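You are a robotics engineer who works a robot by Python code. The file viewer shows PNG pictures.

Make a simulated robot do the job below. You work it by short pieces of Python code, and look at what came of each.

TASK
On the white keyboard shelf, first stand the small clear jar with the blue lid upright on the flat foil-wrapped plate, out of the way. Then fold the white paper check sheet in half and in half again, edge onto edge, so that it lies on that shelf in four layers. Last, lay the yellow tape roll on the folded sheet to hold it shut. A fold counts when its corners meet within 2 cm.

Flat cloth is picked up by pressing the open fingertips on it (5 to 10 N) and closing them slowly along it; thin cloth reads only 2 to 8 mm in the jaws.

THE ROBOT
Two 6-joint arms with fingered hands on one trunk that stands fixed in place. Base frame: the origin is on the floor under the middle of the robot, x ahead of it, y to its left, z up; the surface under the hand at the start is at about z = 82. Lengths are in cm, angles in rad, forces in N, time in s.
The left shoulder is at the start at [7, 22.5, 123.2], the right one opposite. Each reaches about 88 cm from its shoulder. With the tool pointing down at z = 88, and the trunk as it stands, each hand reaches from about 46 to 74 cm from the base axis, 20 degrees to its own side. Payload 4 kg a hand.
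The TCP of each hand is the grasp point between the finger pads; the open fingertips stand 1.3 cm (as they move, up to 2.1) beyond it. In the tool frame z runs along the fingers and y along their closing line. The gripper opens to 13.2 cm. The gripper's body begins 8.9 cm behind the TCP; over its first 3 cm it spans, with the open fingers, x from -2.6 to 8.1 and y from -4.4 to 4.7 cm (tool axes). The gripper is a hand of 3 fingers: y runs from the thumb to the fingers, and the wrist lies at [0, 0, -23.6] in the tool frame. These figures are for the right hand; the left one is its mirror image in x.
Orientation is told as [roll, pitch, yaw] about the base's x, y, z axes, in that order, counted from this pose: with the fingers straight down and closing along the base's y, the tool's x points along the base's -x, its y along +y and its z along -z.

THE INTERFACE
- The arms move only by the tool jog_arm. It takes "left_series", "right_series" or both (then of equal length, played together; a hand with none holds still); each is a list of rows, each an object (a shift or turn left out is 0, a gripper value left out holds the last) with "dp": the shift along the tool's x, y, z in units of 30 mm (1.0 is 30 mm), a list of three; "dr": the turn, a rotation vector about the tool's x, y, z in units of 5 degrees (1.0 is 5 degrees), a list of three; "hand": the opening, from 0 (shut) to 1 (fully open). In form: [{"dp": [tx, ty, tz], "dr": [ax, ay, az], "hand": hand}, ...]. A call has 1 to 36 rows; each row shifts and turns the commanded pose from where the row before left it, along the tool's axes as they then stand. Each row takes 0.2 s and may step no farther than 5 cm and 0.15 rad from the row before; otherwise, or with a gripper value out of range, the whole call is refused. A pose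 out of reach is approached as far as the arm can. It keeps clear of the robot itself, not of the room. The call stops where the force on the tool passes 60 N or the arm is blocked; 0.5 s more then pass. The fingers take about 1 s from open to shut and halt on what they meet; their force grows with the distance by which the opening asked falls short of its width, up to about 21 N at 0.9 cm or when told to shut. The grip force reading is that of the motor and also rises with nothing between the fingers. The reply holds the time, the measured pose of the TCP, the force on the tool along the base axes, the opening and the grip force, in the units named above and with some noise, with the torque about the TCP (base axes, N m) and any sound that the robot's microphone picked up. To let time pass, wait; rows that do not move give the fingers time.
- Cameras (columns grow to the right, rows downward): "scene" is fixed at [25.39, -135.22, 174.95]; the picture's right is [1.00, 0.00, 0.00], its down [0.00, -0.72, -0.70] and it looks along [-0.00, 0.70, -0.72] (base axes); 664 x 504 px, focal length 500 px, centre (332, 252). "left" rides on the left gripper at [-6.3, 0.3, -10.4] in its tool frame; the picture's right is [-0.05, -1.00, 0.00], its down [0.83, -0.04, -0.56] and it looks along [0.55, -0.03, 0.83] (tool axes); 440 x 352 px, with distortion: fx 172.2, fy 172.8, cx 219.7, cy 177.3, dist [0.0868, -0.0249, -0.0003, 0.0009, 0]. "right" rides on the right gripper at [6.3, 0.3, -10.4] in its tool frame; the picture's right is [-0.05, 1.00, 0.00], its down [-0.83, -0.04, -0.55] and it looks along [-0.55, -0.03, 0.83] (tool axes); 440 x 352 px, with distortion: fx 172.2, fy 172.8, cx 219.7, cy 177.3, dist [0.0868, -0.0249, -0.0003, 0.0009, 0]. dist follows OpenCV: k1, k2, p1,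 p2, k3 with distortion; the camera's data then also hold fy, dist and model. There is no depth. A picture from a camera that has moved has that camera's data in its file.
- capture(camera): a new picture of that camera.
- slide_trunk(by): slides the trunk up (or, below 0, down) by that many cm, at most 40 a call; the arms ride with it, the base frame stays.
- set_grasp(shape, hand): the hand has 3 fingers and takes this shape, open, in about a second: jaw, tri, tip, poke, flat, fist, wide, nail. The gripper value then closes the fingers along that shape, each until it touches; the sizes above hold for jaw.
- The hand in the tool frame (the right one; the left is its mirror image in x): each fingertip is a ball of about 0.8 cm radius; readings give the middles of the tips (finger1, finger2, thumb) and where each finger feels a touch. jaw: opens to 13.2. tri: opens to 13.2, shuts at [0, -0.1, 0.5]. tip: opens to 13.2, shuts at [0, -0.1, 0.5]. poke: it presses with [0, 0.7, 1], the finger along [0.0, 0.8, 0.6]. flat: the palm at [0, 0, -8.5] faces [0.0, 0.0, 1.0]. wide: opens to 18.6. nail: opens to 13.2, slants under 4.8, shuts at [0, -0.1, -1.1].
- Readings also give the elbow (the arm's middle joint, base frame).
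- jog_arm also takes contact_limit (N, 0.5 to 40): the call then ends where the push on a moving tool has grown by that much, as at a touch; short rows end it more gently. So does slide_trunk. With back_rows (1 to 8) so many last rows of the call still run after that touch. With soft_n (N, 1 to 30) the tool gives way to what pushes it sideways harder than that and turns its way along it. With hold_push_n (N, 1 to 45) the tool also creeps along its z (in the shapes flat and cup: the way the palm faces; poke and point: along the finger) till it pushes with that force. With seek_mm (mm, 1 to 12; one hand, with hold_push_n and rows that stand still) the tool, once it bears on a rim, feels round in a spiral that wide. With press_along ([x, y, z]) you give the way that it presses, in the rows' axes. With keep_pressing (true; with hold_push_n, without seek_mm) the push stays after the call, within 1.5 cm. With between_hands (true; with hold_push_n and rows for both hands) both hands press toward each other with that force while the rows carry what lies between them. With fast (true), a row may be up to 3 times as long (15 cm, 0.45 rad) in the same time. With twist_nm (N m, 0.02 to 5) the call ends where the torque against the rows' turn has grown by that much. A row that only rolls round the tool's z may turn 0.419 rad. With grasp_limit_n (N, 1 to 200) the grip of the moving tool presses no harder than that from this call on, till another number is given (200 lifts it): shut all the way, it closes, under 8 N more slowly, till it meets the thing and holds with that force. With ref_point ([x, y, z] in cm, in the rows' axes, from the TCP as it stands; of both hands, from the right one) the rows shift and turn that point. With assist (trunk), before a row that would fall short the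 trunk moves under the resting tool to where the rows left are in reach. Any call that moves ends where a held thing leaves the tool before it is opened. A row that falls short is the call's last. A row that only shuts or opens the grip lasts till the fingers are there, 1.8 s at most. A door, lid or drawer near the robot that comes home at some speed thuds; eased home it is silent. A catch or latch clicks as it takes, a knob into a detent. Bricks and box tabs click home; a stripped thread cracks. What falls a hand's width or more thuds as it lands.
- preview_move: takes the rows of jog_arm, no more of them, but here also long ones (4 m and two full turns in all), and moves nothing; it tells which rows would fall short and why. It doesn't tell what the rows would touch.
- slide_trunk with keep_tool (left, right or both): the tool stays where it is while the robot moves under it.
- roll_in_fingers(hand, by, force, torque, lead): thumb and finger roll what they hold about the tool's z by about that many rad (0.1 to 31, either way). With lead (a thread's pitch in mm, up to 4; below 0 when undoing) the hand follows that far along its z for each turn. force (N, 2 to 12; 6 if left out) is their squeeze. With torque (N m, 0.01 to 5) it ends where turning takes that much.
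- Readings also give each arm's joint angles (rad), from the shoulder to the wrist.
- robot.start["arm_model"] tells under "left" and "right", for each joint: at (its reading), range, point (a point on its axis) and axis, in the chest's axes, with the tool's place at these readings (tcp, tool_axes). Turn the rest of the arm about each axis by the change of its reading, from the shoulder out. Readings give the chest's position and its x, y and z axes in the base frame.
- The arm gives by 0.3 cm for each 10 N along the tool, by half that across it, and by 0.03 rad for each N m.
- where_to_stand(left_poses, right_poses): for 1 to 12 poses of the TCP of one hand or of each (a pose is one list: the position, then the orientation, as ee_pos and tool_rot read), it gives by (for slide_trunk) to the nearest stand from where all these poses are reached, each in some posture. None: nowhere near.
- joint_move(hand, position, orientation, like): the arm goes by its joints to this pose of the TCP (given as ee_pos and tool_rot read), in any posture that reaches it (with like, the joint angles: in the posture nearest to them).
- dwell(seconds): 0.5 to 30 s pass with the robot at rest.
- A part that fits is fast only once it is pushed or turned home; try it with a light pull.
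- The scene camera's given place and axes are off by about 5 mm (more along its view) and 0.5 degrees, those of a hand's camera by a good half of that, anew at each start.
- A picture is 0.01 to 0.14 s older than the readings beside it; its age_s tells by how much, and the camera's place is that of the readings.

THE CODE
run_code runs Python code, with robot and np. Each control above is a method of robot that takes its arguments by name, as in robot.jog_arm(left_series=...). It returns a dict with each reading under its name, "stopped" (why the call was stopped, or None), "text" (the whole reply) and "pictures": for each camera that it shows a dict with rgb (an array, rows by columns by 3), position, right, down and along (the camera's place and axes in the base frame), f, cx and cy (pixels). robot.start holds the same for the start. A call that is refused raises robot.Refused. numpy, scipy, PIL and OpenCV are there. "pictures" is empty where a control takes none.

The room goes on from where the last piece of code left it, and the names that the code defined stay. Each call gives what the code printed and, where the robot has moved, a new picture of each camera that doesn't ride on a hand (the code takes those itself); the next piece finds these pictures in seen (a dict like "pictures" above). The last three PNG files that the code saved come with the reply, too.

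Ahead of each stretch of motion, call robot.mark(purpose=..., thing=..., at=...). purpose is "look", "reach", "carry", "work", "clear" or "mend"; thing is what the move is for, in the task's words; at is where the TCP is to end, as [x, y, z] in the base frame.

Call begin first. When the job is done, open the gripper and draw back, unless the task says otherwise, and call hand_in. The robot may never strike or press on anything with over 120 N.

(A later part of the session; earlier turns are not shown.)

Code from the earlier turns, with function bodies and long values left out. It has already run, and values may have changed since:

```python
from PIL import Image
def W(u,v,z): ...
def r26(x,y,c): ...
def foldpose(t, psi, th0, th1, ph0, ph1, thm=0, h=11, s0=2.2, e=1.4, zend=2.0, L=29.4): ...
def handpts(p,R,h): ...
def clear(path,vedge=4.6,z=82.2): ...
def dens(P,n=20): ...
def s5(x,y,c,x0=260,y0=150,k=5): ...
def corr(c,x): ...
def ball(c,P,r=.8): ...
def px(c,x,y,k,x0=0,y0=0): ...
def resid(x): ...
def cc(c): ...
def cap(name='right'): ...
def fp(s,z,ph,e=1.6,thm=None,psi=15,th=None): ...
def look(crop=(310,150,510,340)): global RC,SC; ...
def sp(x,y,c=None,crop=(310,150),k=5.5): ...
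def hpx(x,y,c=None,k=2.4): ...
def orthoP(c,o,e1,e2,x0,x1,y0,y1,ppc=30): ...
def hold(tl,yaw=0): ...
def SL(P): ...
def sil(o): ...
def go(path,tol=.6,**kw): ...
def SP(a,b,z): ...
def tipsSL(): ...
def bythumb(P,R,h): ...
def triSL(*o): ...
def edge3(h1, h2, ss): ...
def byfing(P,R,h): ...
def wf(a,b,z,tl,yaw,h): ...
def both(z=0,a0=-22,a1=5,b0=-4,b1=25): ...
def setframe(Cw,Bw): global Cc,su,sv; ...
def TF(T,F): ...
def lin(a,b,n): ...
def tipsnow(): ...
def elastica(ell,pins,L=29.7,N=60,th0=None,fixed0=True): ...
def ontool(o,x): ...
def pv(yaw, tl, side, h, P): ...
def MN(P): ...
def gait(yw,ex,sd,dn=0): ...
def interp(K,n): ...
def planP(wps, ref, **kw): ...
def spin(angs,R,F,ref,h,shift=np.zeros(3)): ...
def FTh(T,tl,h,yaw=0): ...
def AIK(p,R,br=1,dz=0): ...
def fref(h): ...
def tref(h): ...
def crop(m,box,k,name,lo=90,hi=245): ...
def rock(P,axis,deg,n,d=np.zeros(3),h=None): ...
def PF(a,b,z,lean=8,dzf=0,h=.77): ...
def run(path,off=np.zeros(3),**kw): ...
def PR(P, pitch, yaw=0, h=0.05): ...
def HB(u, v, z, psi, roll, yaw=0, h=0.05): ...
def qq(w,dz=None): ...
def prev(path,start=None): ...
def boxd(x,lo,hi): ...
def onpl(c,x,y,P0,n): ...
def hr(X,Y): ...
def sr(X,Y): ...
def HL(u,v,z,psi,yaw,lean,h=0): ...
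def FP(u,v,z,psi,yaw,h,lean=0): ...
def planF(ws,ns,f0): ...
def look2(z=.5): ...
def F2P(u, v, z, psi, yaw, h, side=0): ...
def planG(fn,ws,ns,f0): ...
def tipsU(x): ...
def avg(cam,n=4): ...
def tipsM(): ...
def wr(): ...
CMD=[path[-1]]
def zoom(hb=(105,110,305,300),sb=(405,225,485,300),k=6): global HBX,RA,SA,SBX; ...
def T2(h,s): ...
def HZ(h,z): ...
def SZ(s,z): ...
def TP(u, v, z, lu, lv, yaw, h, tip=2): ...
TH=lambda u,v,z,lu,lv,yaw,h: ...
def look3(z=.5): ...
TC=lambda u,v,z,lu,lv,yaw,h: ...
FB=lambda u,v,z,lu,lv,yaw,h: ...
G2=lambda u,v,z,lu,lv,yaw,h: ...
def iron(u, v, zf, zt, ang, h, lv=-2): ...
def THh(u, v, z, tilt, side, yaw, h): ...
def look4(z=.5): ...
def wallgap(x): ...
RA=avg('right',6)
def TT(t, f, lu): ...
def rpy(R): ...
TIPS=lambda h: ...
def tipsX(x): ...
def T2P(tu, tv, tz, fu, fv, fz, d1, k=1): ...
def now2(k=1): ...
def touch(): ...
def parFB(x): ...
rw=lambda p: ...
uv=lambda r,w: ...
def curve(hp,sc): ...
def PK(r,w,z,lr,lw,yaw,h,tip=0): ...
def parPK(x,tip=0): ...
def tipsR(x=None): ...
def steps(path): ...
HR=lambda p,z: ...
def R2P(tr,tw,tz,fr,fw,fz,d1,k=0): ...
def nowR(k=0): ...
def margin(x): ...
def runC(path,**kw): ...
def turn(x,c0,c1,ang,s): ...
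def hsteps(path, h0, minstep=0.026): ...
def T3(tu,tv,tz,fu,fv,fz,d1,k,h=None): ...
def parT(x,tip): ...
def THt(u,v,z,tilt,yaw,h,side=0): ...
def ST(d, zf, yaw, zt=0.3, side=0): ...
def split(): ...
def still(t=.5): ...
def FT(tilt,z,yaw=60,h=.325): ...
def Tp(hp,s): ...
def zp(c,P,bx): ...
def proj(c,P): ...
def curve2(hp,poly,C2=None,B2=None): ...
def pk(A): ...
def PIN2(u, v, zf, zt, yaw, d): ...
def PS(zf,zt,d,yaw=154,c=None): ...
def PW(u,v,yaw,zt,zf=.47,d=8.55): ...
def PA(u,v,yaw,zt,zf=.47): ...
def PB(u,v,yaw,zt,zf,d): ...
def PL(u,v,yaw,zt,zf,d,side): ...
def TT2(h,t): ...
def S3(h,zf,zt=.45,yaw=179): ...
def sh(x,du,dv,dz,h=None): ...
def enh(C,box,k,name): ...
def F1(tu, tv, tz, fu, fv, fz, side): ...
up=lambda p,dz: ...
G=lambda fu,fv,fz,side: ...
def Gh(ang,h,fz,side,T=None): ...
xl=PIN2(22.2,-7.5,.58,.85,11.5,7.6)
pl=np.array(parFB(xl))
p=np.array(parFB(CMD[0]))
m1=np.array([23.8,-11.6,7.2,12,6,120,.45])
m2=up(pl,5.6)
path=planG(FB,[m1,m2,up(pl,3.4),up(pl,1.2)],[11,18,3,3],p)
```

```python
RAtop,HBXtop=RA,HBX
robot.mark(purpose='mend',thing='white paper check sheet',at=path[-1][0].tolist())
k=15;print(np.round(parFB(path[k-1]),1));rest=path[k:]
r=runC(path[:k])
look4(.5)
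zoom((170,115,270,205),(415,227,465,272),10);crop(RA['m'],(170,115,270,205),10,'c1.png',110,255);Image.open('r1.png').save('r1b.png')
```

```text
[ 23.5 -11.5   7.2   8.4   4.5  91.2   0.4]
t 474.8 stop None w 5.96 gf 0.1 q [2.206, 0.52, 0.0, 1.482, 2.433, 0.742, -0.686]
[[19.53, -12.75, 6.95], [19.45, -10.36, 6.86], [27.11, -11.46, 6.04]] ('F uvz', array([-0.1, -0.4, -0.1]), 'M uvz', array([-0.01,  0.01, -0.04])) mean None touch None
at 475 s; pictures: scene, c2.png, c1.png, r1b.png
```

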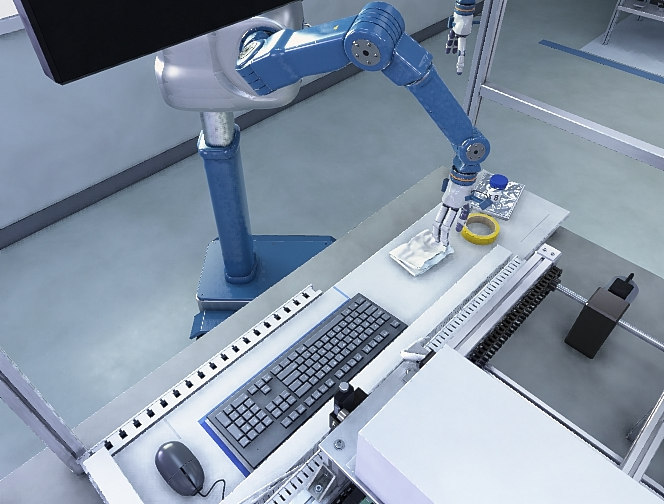

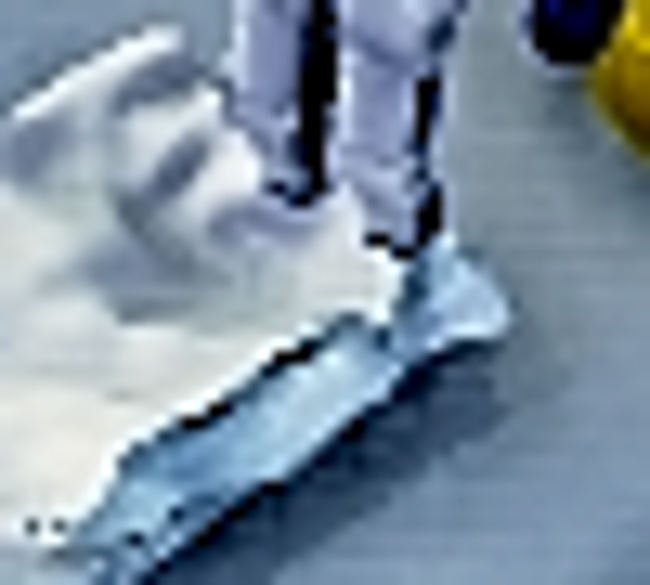

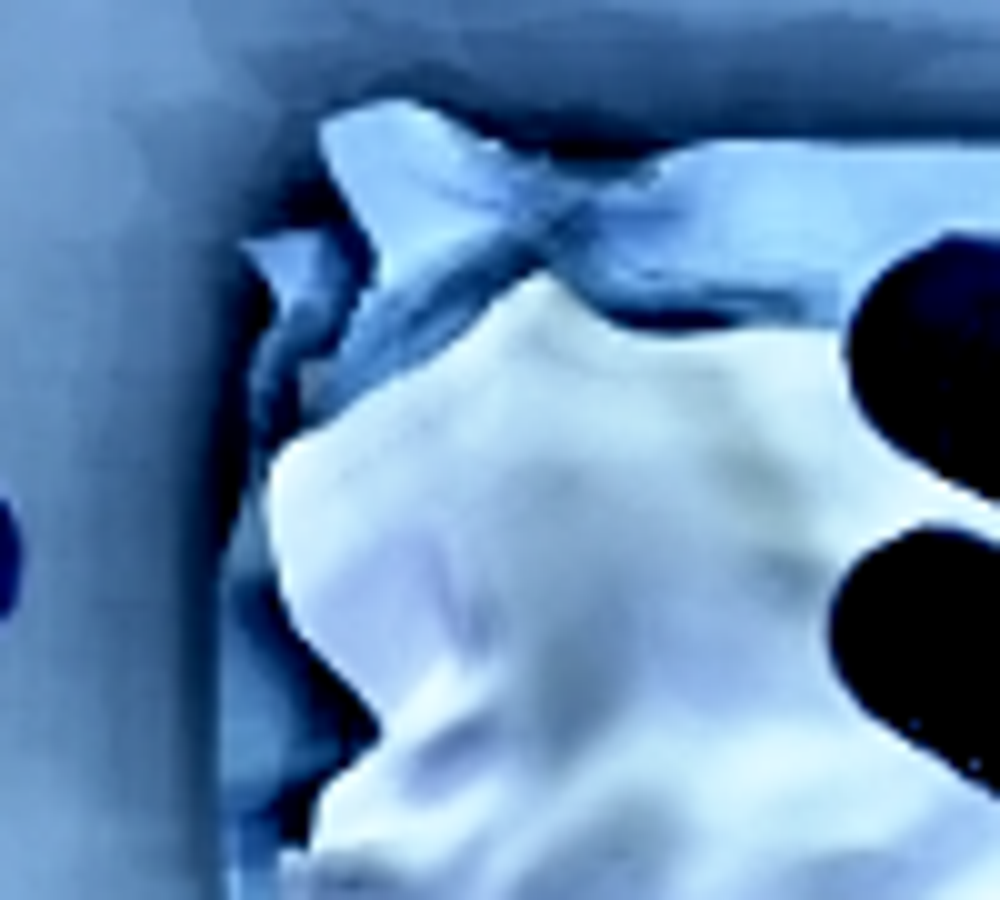

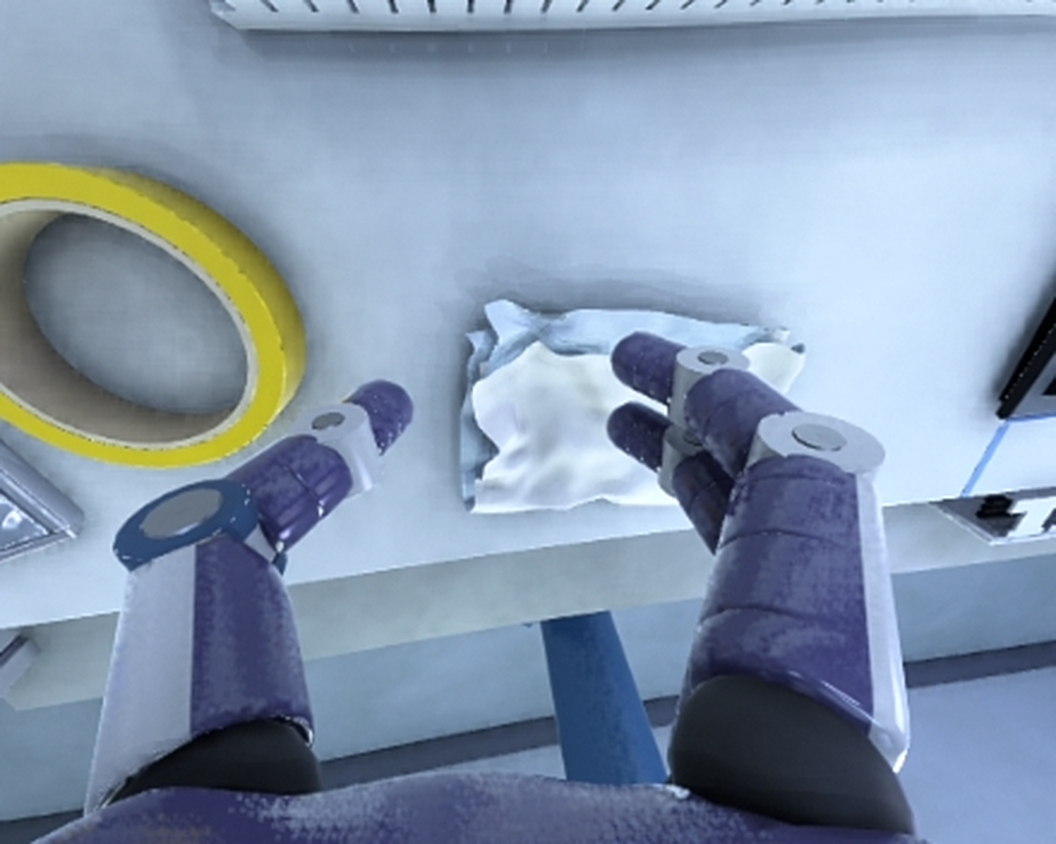

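```python
for n,h,t in [('Dp',(320,122),(770,335)),('n',(395,102),(782,435)),('A',(243,245),(585,240)),('A1',(302,362),(415,272)),('crest',(378,280),(630,490)),('base',(330,385),(440,350)),('D?',(540,272),(512,522)),('D?2',(280,455),(512,522)),('edge',(590,185),(640,640))]: print(n,TT2(h,t))
poly=[(0,320),(100,305),(200,312),(300,350),(380,410),(470,520),(512,522),(505,570),(460,630),(445,720),(440,900)]
print(curve2([(300,630),(272,520),(280,455),(350,405),(450,345),(540,272),(620,330),(700,335)],poly).round(2))
poly=[(330,330),(440,350),(540,430),(630,490),(690,430),(770,335),(785,430),(720,520),(645,630),(655,700),(630,800),(560,930)]
print(curve2([(330,385),(360,310),(378,270),(320,122),(395,102),(480,140),(590,185),(700,145),(850,145)],poly).round(2))
```

```text
Dp ([23.89, -13.36, 1.99], 0.11)
n ([23.21, -13.52, 2.21], 0.12)
A ([24.69, -12.18, 1.92], 0.21)
A1 ([24.3, -11.07, 1.89], 0.11)
crest ([23.58, -12.27, 3.06], 0.03)
base ([24.1, -11.1, 2.4], 0.01)
D? ([21.91, -11.77, 1.85], 0.08)
D?2 ([24.64, -11.28, 4.27], 0.05)
edge ([21.5, -12.71, 2.55], 0.15)
[[ 24.57 -10.74   6.51   0.  ]
 [ 24.79 -10.04   3.     0.  ]
 [ 24.61 -11.21   4.21   0.  ]
 [ 23.96 -11.38   3.66   0.  ]
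 [ 22.96 -11.53   2.79   0.  ]
 [ 21.91 -11.77   1.85   0.08]
 [ 21.25 -11.35   2.29   0.  ]
 [ 19.2   -9.31  -2.84   0.  ]]
[[ 24.11 -11.13   2.46   0.  ]
 [ 23.78 -12.06   3.11   0.  ]
 [ 23.59 -12.36   2.94   0.  ]
 [ 23.89 -13.36   1.99   0.11]
 [ 23.21 -13.46   1.38   0.  ]
 [ 22.44 -13.06   1.4    0.01]
 [ 21.23 -12.32   0.62   0.  ]
 [ 19.57 -12.09  -1.44   0.  ]
 [ 18.97 -12.88   2.03   0.  ]]
at 475 s; pictures: none, as the robot has not moved
```

```python
for h,s in [((280,455),(440,188)),((350,405),(440,188)),((272,500),(440,188)),((540,272),(385,322)),((540,272),(440,188)),((620,330),(345,315)),((378,735),(290,135)),((320,122),(510,322))]: print(h,s,T2(h,s))
def show(C,B,pts,name,size=(1000,900),lo=110,hi=255):
    from PIL import ImageDraw
    k=B[2];crop(C['m'],(B[0],B[1],B[0]+size[0]//k,B[1]+size[1]//k),k,name,lo,hi);im=Image.open(name);d=ImageDraw.Draw(im)
    for n,p in pts.items():
        q=np.ravel(proj(C,W(p[0],p[1],82.15+p[2])));x,y=(q[0]-B[0]+.5)*k,(q[1]-B[1]+.5)*k
        d.ellipse([x-5,y-5,x+5,y+5],outline=(255,0,0));d.text((x+7,y-5),n,fill=(255,0,0))
    im.save(name)
```

```text
(280, 455) (440, 188) (array([ 24.6, -10.6,   2.8]), 0.02)
(350, 405) (440, 188) (array([ 23.9, -11.1,   3.5]), 0.2)
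(272, 500) (440, 188) (array([ 24.8, -10.3,   2.7]), 0.19)
(540, 272) (385, 322) (array([ 21.9, -11.6,   1.6]), 0.16)
(540, 272) (440, 188) (array([ 22.3, -12.3,   5.1]), 0.58)
(620, 330) (345, 315) (array([ 21.2, -11.1,   2. ]), 0.14)
(378, 735) (290, 135) (array([24. , -7.4,  2.7]), 0.1)
(320, 122) (510, 322) (array([ 23.9, -13.2,   1.3]), 0.13)
at 475 s; pictures: none, as the robot has not moved
```

```python
r=runC(rest)
look4(.5)
zoom((150,115,250,205),(415,227,465,272),10);crop(RA['m'],(150,115,250,205),10,'c1.png',110,255);Image.open('r1.png').save('r1b.png')
```

```text
t 479.2 stop None w 5.96 gf 0.0 q [2.124, 0.621, 0.0, 1.461, 2.595, 0.606, 0.483]
[[21.0, -7.59, 1.6], [23.33, -7.06, 1.7], [23.73, -14.83, 2.07]] ('F uvz', array([-0.5,  0.1,  1. ]), 'M uvz', array([-0.01,  0.04,  0.02])) mean None touch None
Traceback (most recent call last):
  File "code363", line 2, in <module>
    look4(.5)
    ~~~~~^^^^
  File "code177", line 4, in look4
    look();Image.fromarray(np.hstack([ortho(c,82.15+z,4,30,-23,0,24,FR) for c in (SC,RC)])).save('o1.png')
    ~~~~^^
  File "code31", line 7, in look
    RC=cap();SC=cap('scene');show(RC,'r1.png',2.4);show(SC,'s.png',5.5,crop)
                             ~~~~^^^^^^^^^^^^^^^^^
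TypeError: show() missing 1 required positional argument: 'name'
at 479 s; pictures: scene
```

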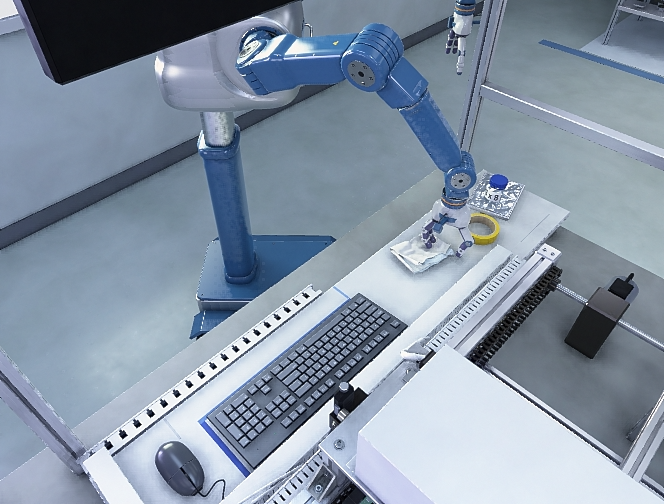

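```python
mark_pts=show
def show(c,name,k,box=None):
    im=Image.fromarray(c['rgb'])
    if box is not None: im=im.crop(box)
    im.resize((int(im.width*k),int(im.height*k)),Image.LANCZOS).save(name)
look4(.5)
zoom((150,115,250,205),(415,227,465,272),10);crop(RA['m'],(150,115,250,205),10,'c1.png',110,255);Image.open('r1.png').save('r1b.png')
```

```text
at 479 s; pictures: c2.png, c1.png, r1b.png
```

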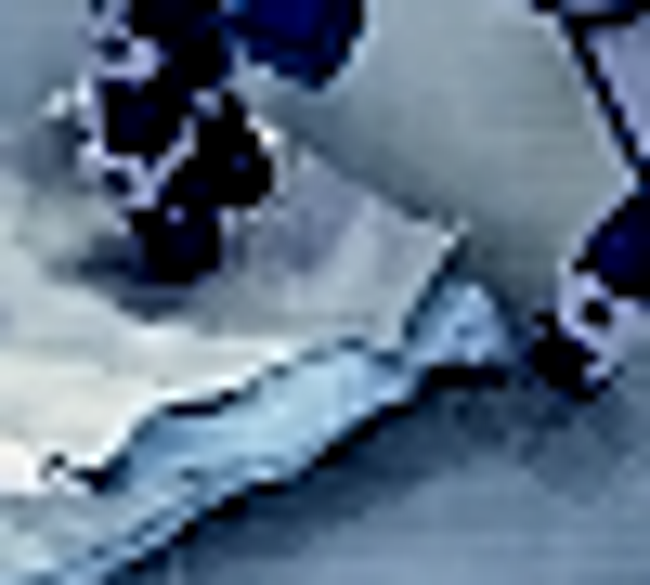

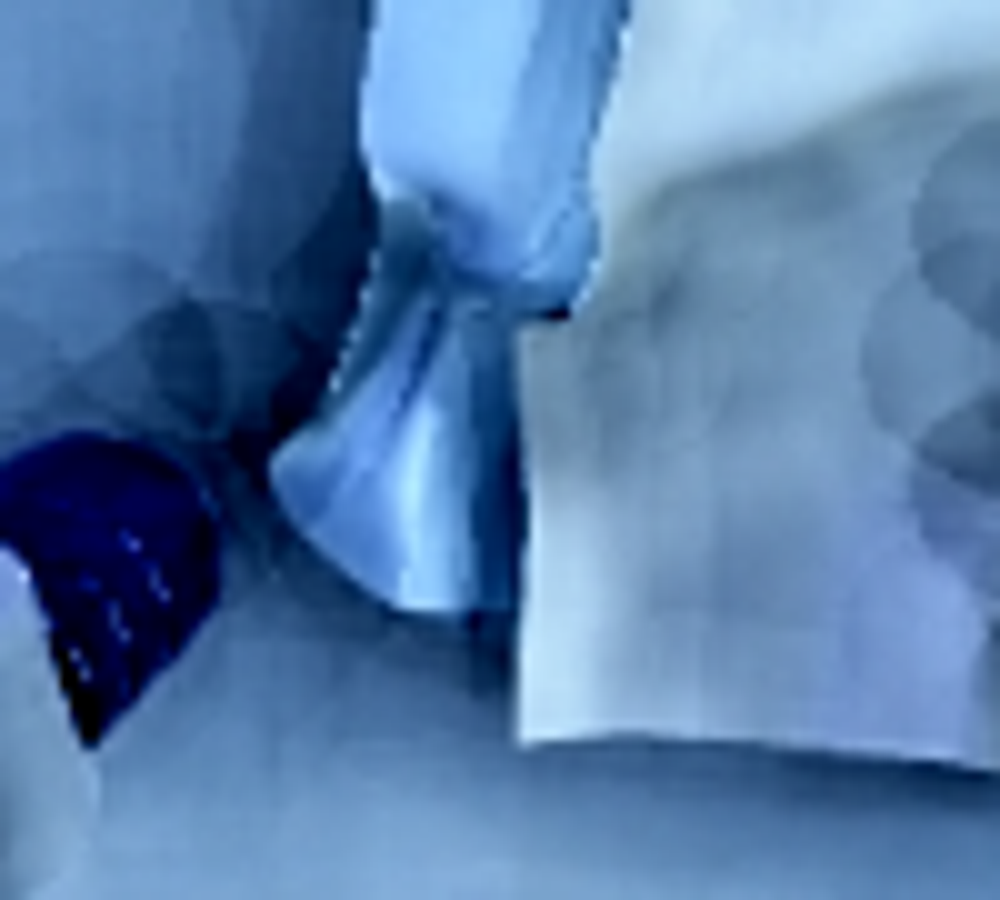

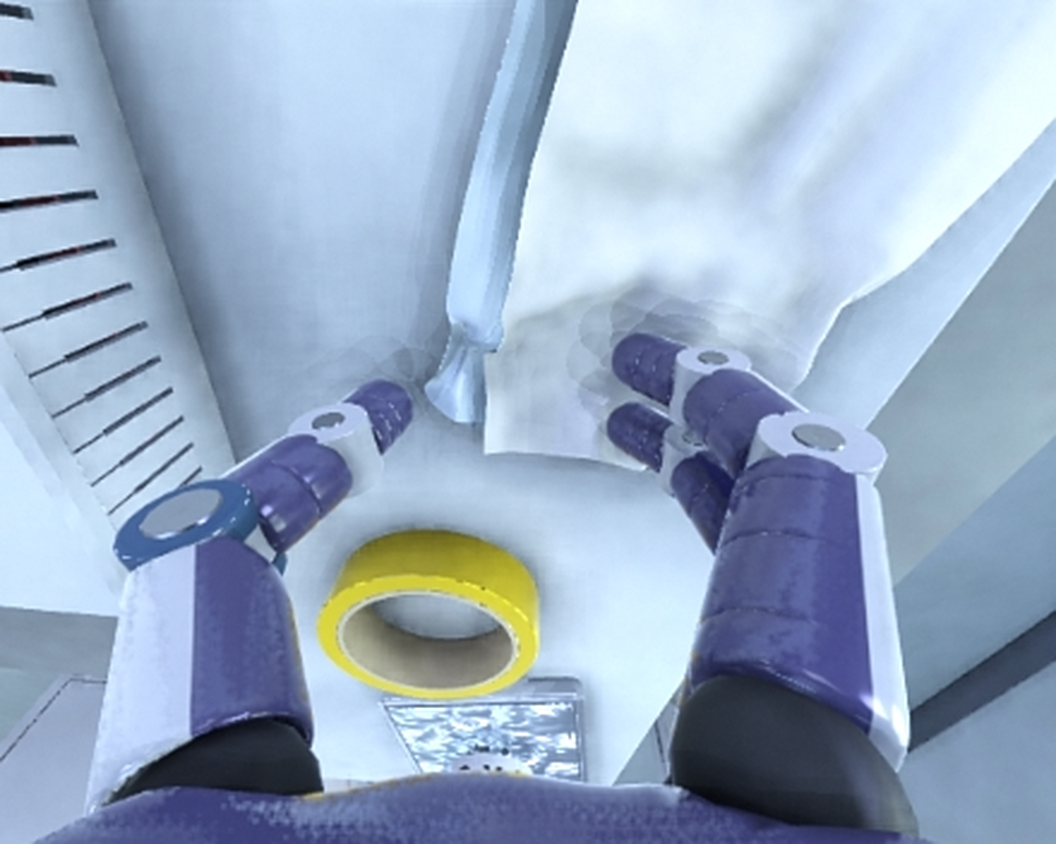

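```python
for h,s in [((522,745),(460,232)),((275,465),(505,370)),((400,605),(475,290)),((520,325),(400,350))]: print(h,s,T2(h,s))
path=[FB(*up(pl,dz)) for dz in (.7,.35,.1,0)]
r=runC(path)
look4(.5)
zoom((150,115,250,205),(415,227,465,272),10);crop(RA['m'],(150,115,250,205),10,'c1.png',90,255);Image.open('r1.png').save('r1b.png')
```

```text
(522, 745) (460, 232) (array([ 24. , -11.6,   2.8]), 0.13)
(275, 465) (505, 370) (array([ 23. , -13.7,   1.2]), 0.11)
(400, 605) (475, 290) (array([ 23.2, -12.6,   2.4]), 0.11)
(520, 325) (400, 350) (array([ 21.6, -12. ,   1.5]), 0.04)
t 480.1 stop None w 5.96 gf 0.0 q [2.089, 0.609, 0.0, 1.431, 2.637, 0.6, 0.452]
[[21.01, -7.61, 0.85], [23.38, -7.19, 0.97], [23.76, -14.87, 1.24]] ('F uvz', array([-1.6, -0.5,  7.6]), 'M uvz', array([ 0.27,  0.04, -0.01])) mean None touch None
at 480 s; pictures: scene, c2.png, c1.png, r1b.png
```

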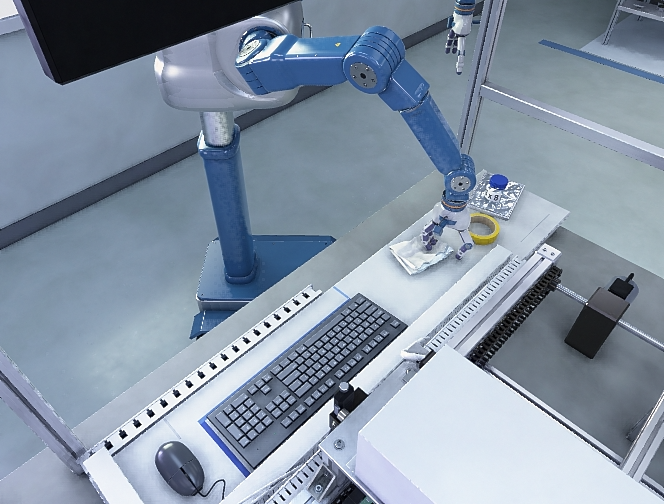

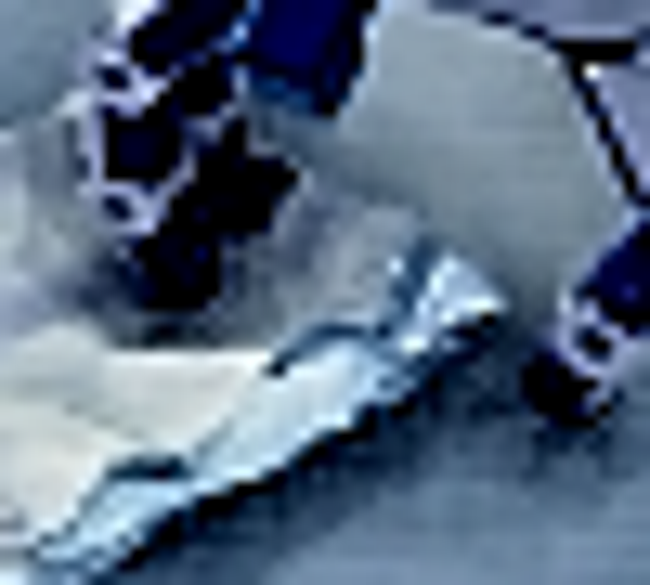

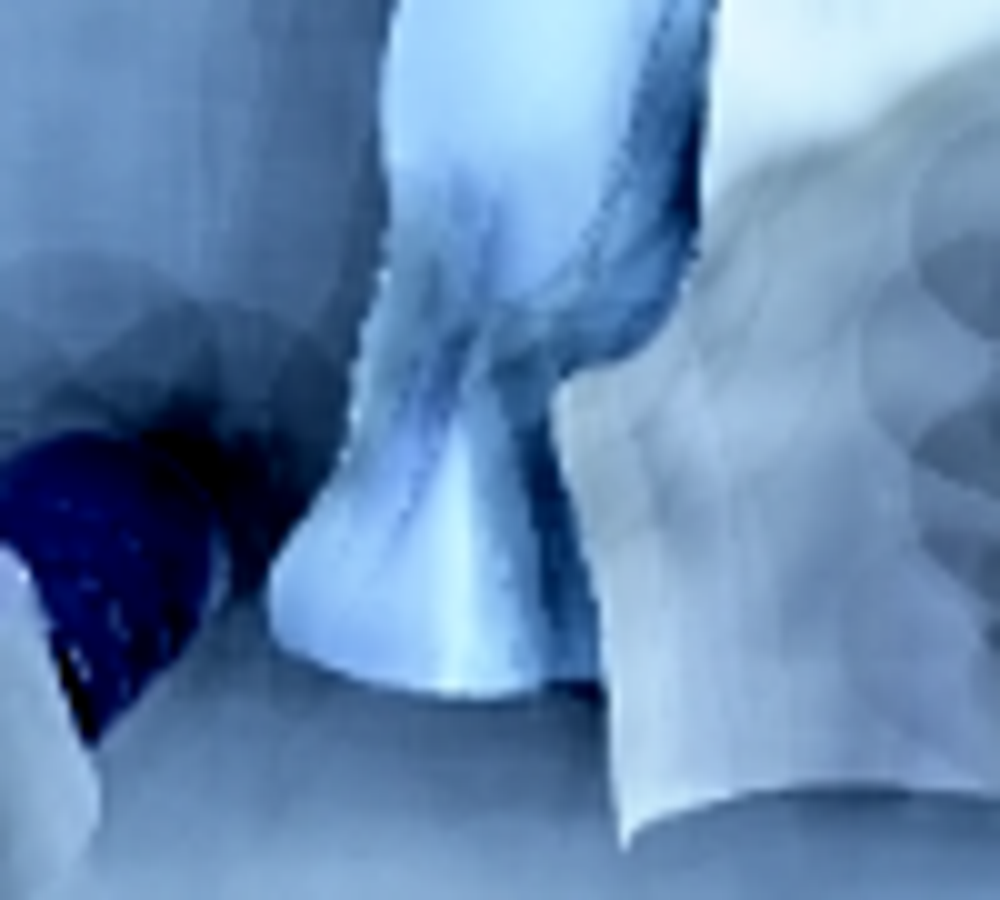

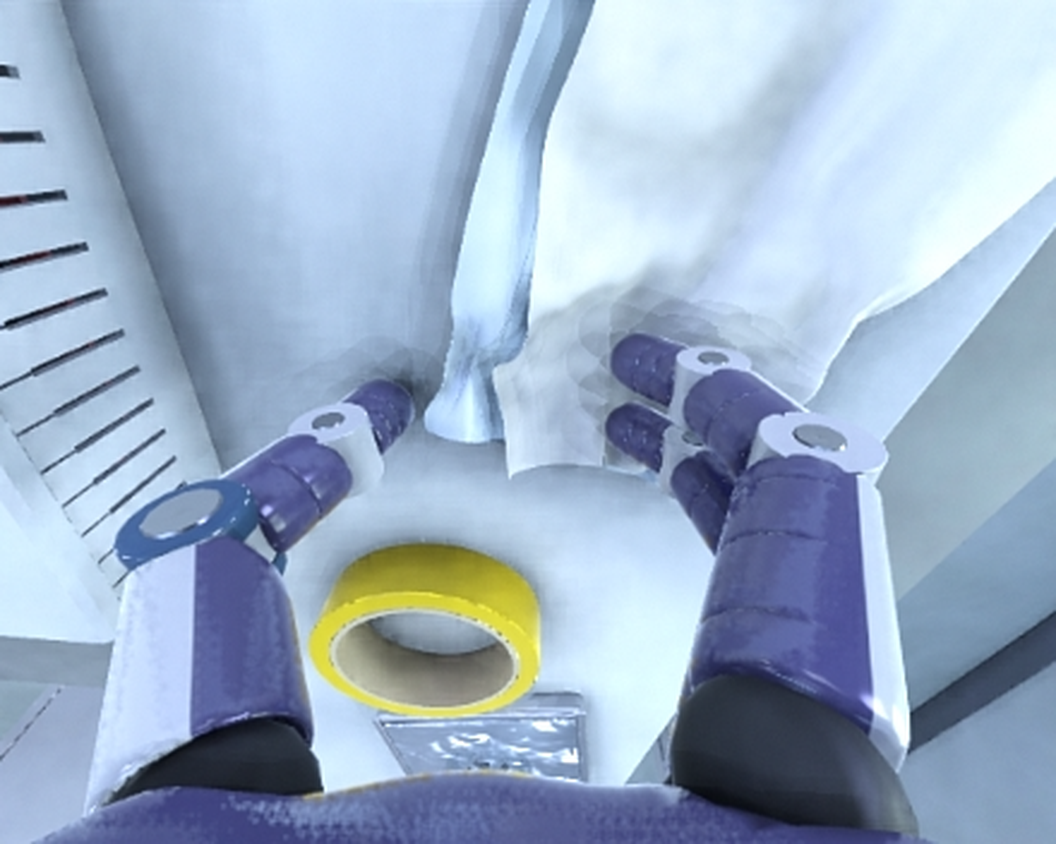

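```python
for h,s in [((625,848),(408,205)),((272,600),(503,305)),((285,640),(503,305)),((455,695),(452,258)),((555,390),(375,325)),((350,450),(440,335)),((385,260),(385,400))]: print(h,s,T2(h,s))
print(split())
```

```text
(625, 848) (408, 205) (array([ 22.9, -11. ,   4.1]), 0.28)
(272, 600) (503, 305) (array([ 22.7, -13.4,   2.9]), 0.0)
(285, 640) (503, 305) (array([ 23. , -13.3,   2.8]), 0.1)
(455, 695) (452, 258) (array([ 22.8, -12.1,   3.4]), 0.1)
(555, 390) (375, 325) (array([ 21.1, -11.8,   2.4]), 0.11)
(350, 450) (440, 335) (array([ 21.5, -12.9,   2.7]), 0.13)
(385, 260) (385, 400) (array([ 20.6, -12.8,   1.6]), 0.35)
fingers 7.4 thumb 0.2
at 480 s; pictures: none, as the robot has not moved
```

```python
PN=lambda zf,zt,d:PIN2(22.2,-7.5,zf,zt,11.5,d)
path=[PN(.95,1.3,7.6),PN(1.4,1.8,7.6),PN(1.75,2.05,7.6),PN(1.75,2.05,6.8)]
path=[(x[0],x[1],CMD[0][2]) for x in path[:3]]+path[3:]
r=runC(path)
look4(.5)
zoom((150,115,250,205),(415,227,465,272),10);crop(RA['m'],(150,115,250,205),10,'c1.png',90,255);Image.open('r1.png').save('r1b.png')
```

```text
t 481.4 stop None w 5.07 gf 3.6 q [2.14, 0.627, 0.0, 1.487, 2.56, 0.588, 0.518]
[[21.1, -7.75, 1.79], [23.34, -6.97, 1.7], [23.57, -14.03, 2.04]] ('F uvz', array([-0.1,  0.2, -0.8]), 'M uvz', array([0., 0., 0.])) mean None touch None
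at 481 s; pictures: scene, c2.png, c1.png, r1b.png
```

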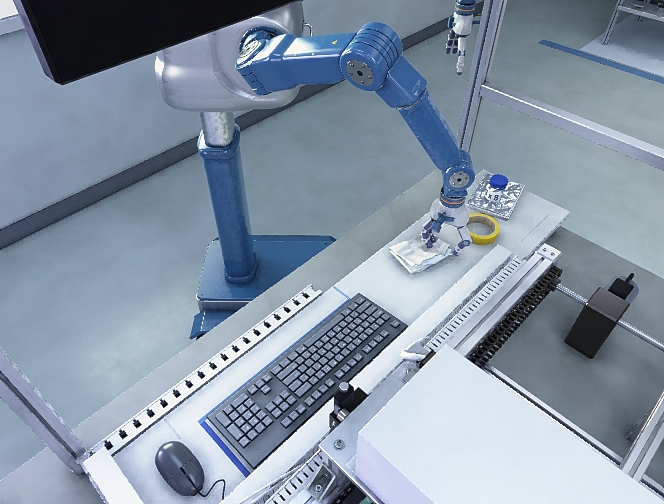

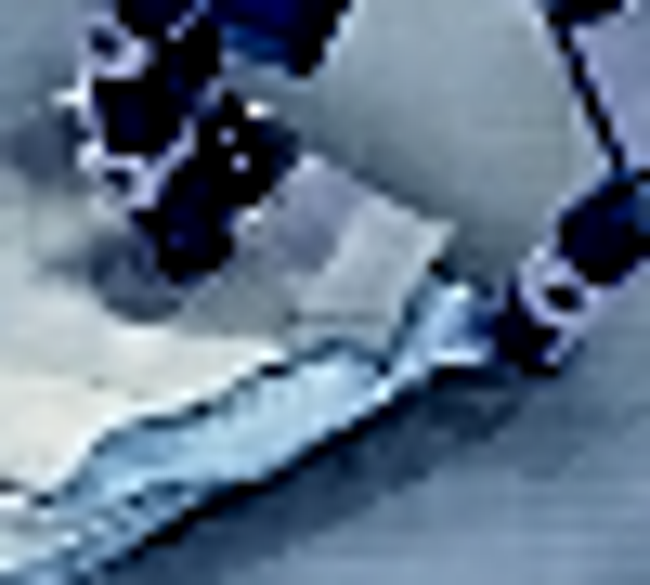

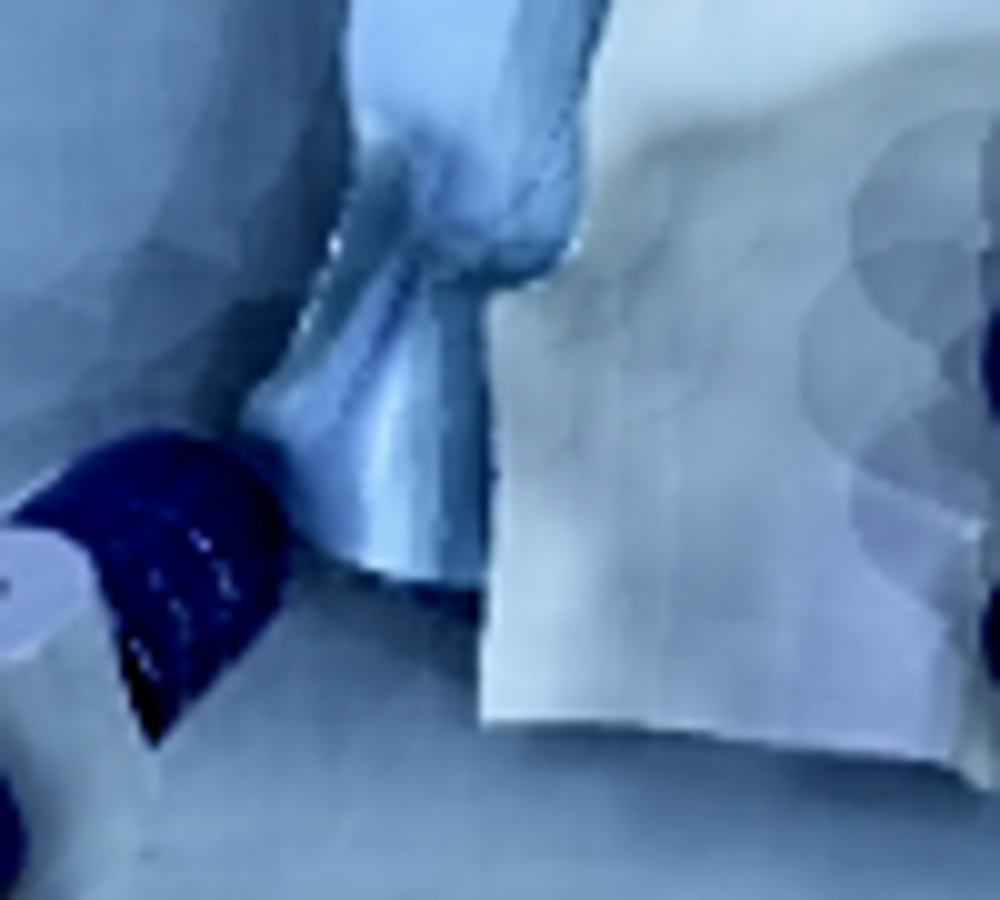

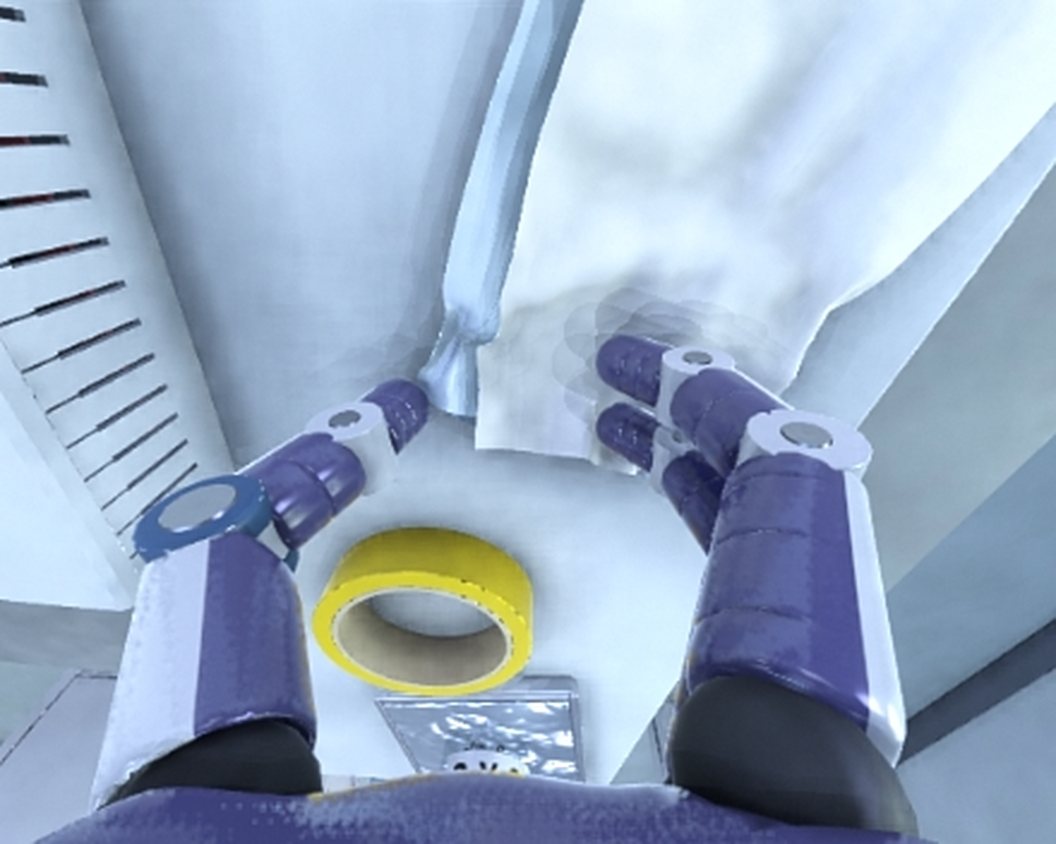

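```python
for h,s in [((482,722),(448,225)),((243,420),(480,362)),((380,578),(462,288)),((490,295),(392,345)),((360,140),(385,400))]: print(h,s,T2(h,s))
print([HZ((290,530),z) for z in (1.2,1.5,1.8,2.1)])
```

```text
(482, 722) (448, 225) (array([ 23.6, -11.5,   3.3]), 0.13)
(243, 420) (480, 362) (array([ 22.3, -13.5,   1.8]), 0.15)
(380, 578) (462, 288) (array([ 23.1, -12.4,   2.5]), 0.12)
(490, 295) (392, 345) (array([ 21.3, -11.9,   1.7]), 0.06)
(360, 140) (385, 400) (array([ 20.3, -12.8,   1.7]), 0.12)
[array([ 23.8, -13.4]), array([ 23.6, -13.3]), array([ 23.4, -13.2]), array([ 23.2, -13.2])]
at 481 s; pictures: none, as the robot has not moved
```

```python
p=np.array(parFB(CMD[0]));h1=CMD[0][2]
path=[FB(*(p+d)) for d in ([0,-.1,.6,0,0,0,0],[0,-.15,1.6,0,0,0,0],[-.1,-.15,2.5,0,0,0,0],[-.45,-.15,2.8,0,0,-1,0],[-.6,-.15,2.8,0,0,-2,0])]
r=runC(path)
look4(.5)
zoom((160,100,260,190),(415,227,465,272),10);crop(RA['m'],(160,100,260,190),10,'c1.png',90,255);Image.open('r1.png').save('r1b.png')
```

```text
SHORT []
t 482.6 stop stopped in row 4 (right hand): the held thing left the tool; the commanded pose is now the measured one w 5.13 gf 0.1 q [2.187, 0.637, 0.0, 1.501, 2.534, 0.627, 0.534]
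[[21.13, -7.85, 3.5], [23.45, -7.33, 3.52], [23.61, -14.12, 3.74]] ('F uvz', array([-1.1,  1.1, -0.8]), 'M uvz', array([-0.04,  0.04,  0.01])) mean None touch None
at 483 s; pictures: scene, c2.png, c1.png, r1b.png
```

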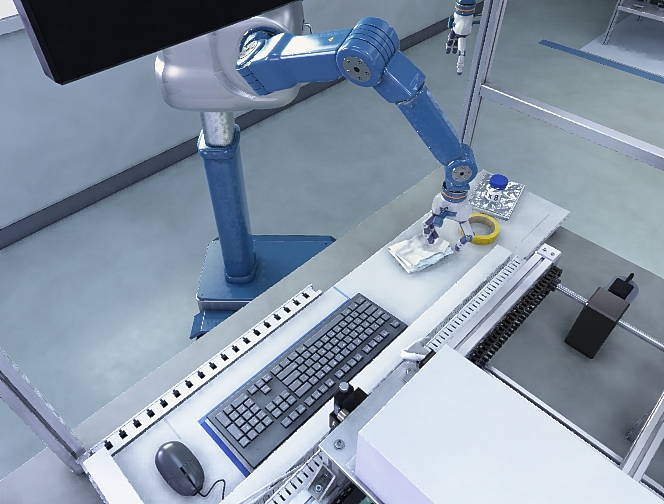

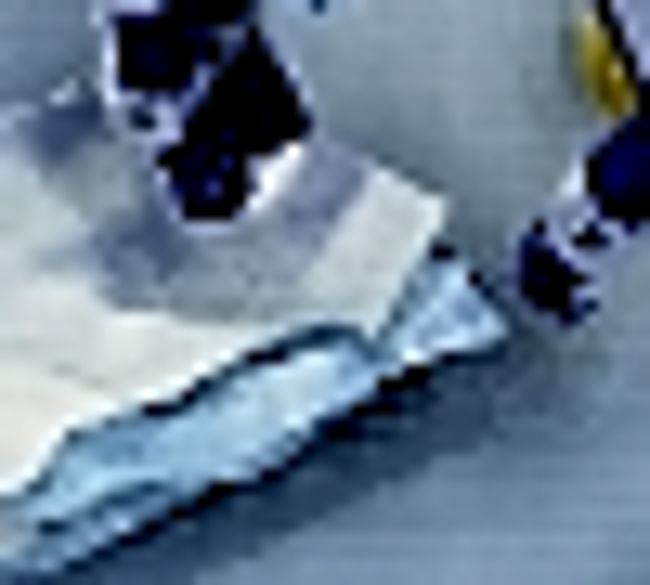

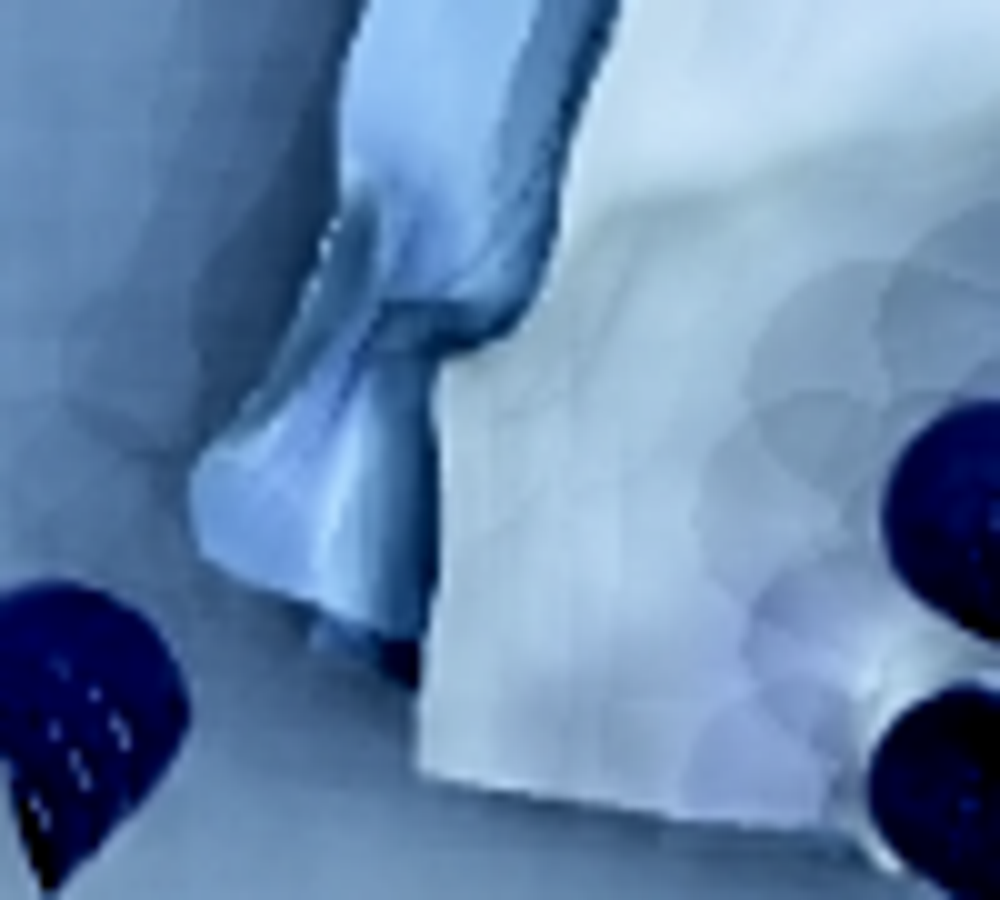

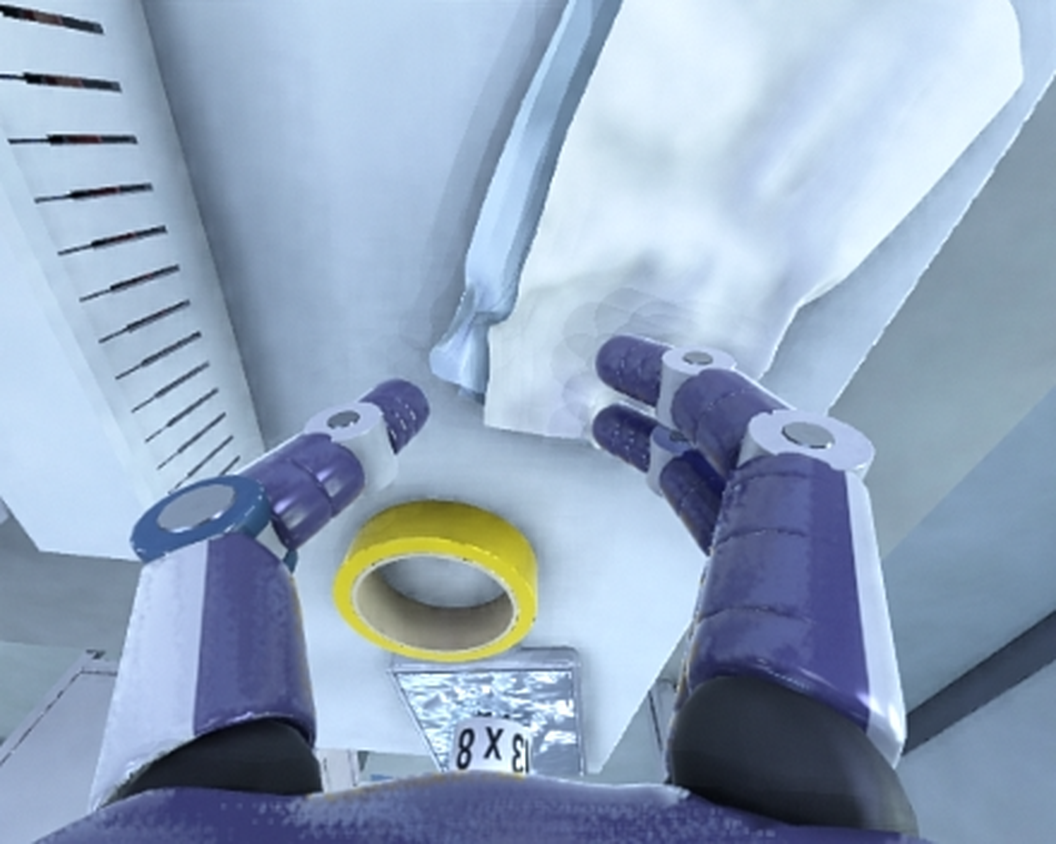

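```python
for n,h,s in [('D',(420,772),(443,205)),('Dp',(200,555),(508,335)),('n',(195,475),(482,350)),('crest',(315,600),(457,265)),('hr',(437,365),(378,338)),('e',(345,190),(385,385))]: print(n,T2(h,s))
print('A',[HZ((315,650),z) for z in (1.2,1.5,1.8)])
print(np.round(parFB(CMD[0]),2))
```

```text
D (array([ 23.4, -11.5,   4.1]), 0.26)
Dp (array([ 23.1, -13.6,   2.1]), 0.17)
n (array([ 22.2, -13.6,   2.3]), 0.21)
crest (array([ 22.5, -12.5,   3.6]), 0.14)
hr (array([ 21.2, -11.9,   2. ]), 0.14)
e (array([ 20.1, -12.7,   2.1]), 0.04)
A [array([ 24.5, -12.9]), array([ 24.4, -12.8]), array([ 24.2, -12.8])]
[ 22.94 -10.78   4.08  -0.4    1.67  11.61   0.39]
at 483 s; pictures: none, as the robot has not moved
```

```python
PC=[21.35,-7.55]
PN=lambda zf,zt,d,du=0,dv=0:PIN2(PC[0]+du,PC[1]+dv,zf,zt,11.5,d)
fix=lambda x,h:(x[0],x[1],h)
path=[fix(x,h1) for x in [PN(4.3,4.55,6.8,.8),PN(4.6,4.85,6.8,.4),PN(4.4,4.65,6.8,.05),PN(3.6,3.85,6.8),PN(2.8,3.0,6.8),PN(2.1,2.25,6.8),PN(1.75,1.85,6.8)]]
robot.mark(purpose='mend',thing='white paper check sheet',at=path[-1][0].tolist())
r=runC(path)
look4(.5)
zoom((160,115,260,205),(415,227,465,272),10);crop(RA['m'],(160,115,260,205),10,'c1.png',90,255);Image.open('r1.png').save('r1b.png')
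```

```text
t 484.2 stop None w 5.11 gf 0.0 q [2.131, 0.644, 0.0, 1.456, 2.59, 0.634, 0.466]
[[20.07, -8.01, 1.84], [22.38, -7.48, 1.86], [22.57, -14.28, 1.92]] ('F uvz', array([ 0.1,  0.3, -0.8]), 'M uvz', array([ 0.01,  0.  , -0.02])) mean None touch None
at 484 s; pictures: scene, c2.png, c1.png, r1b.png
```

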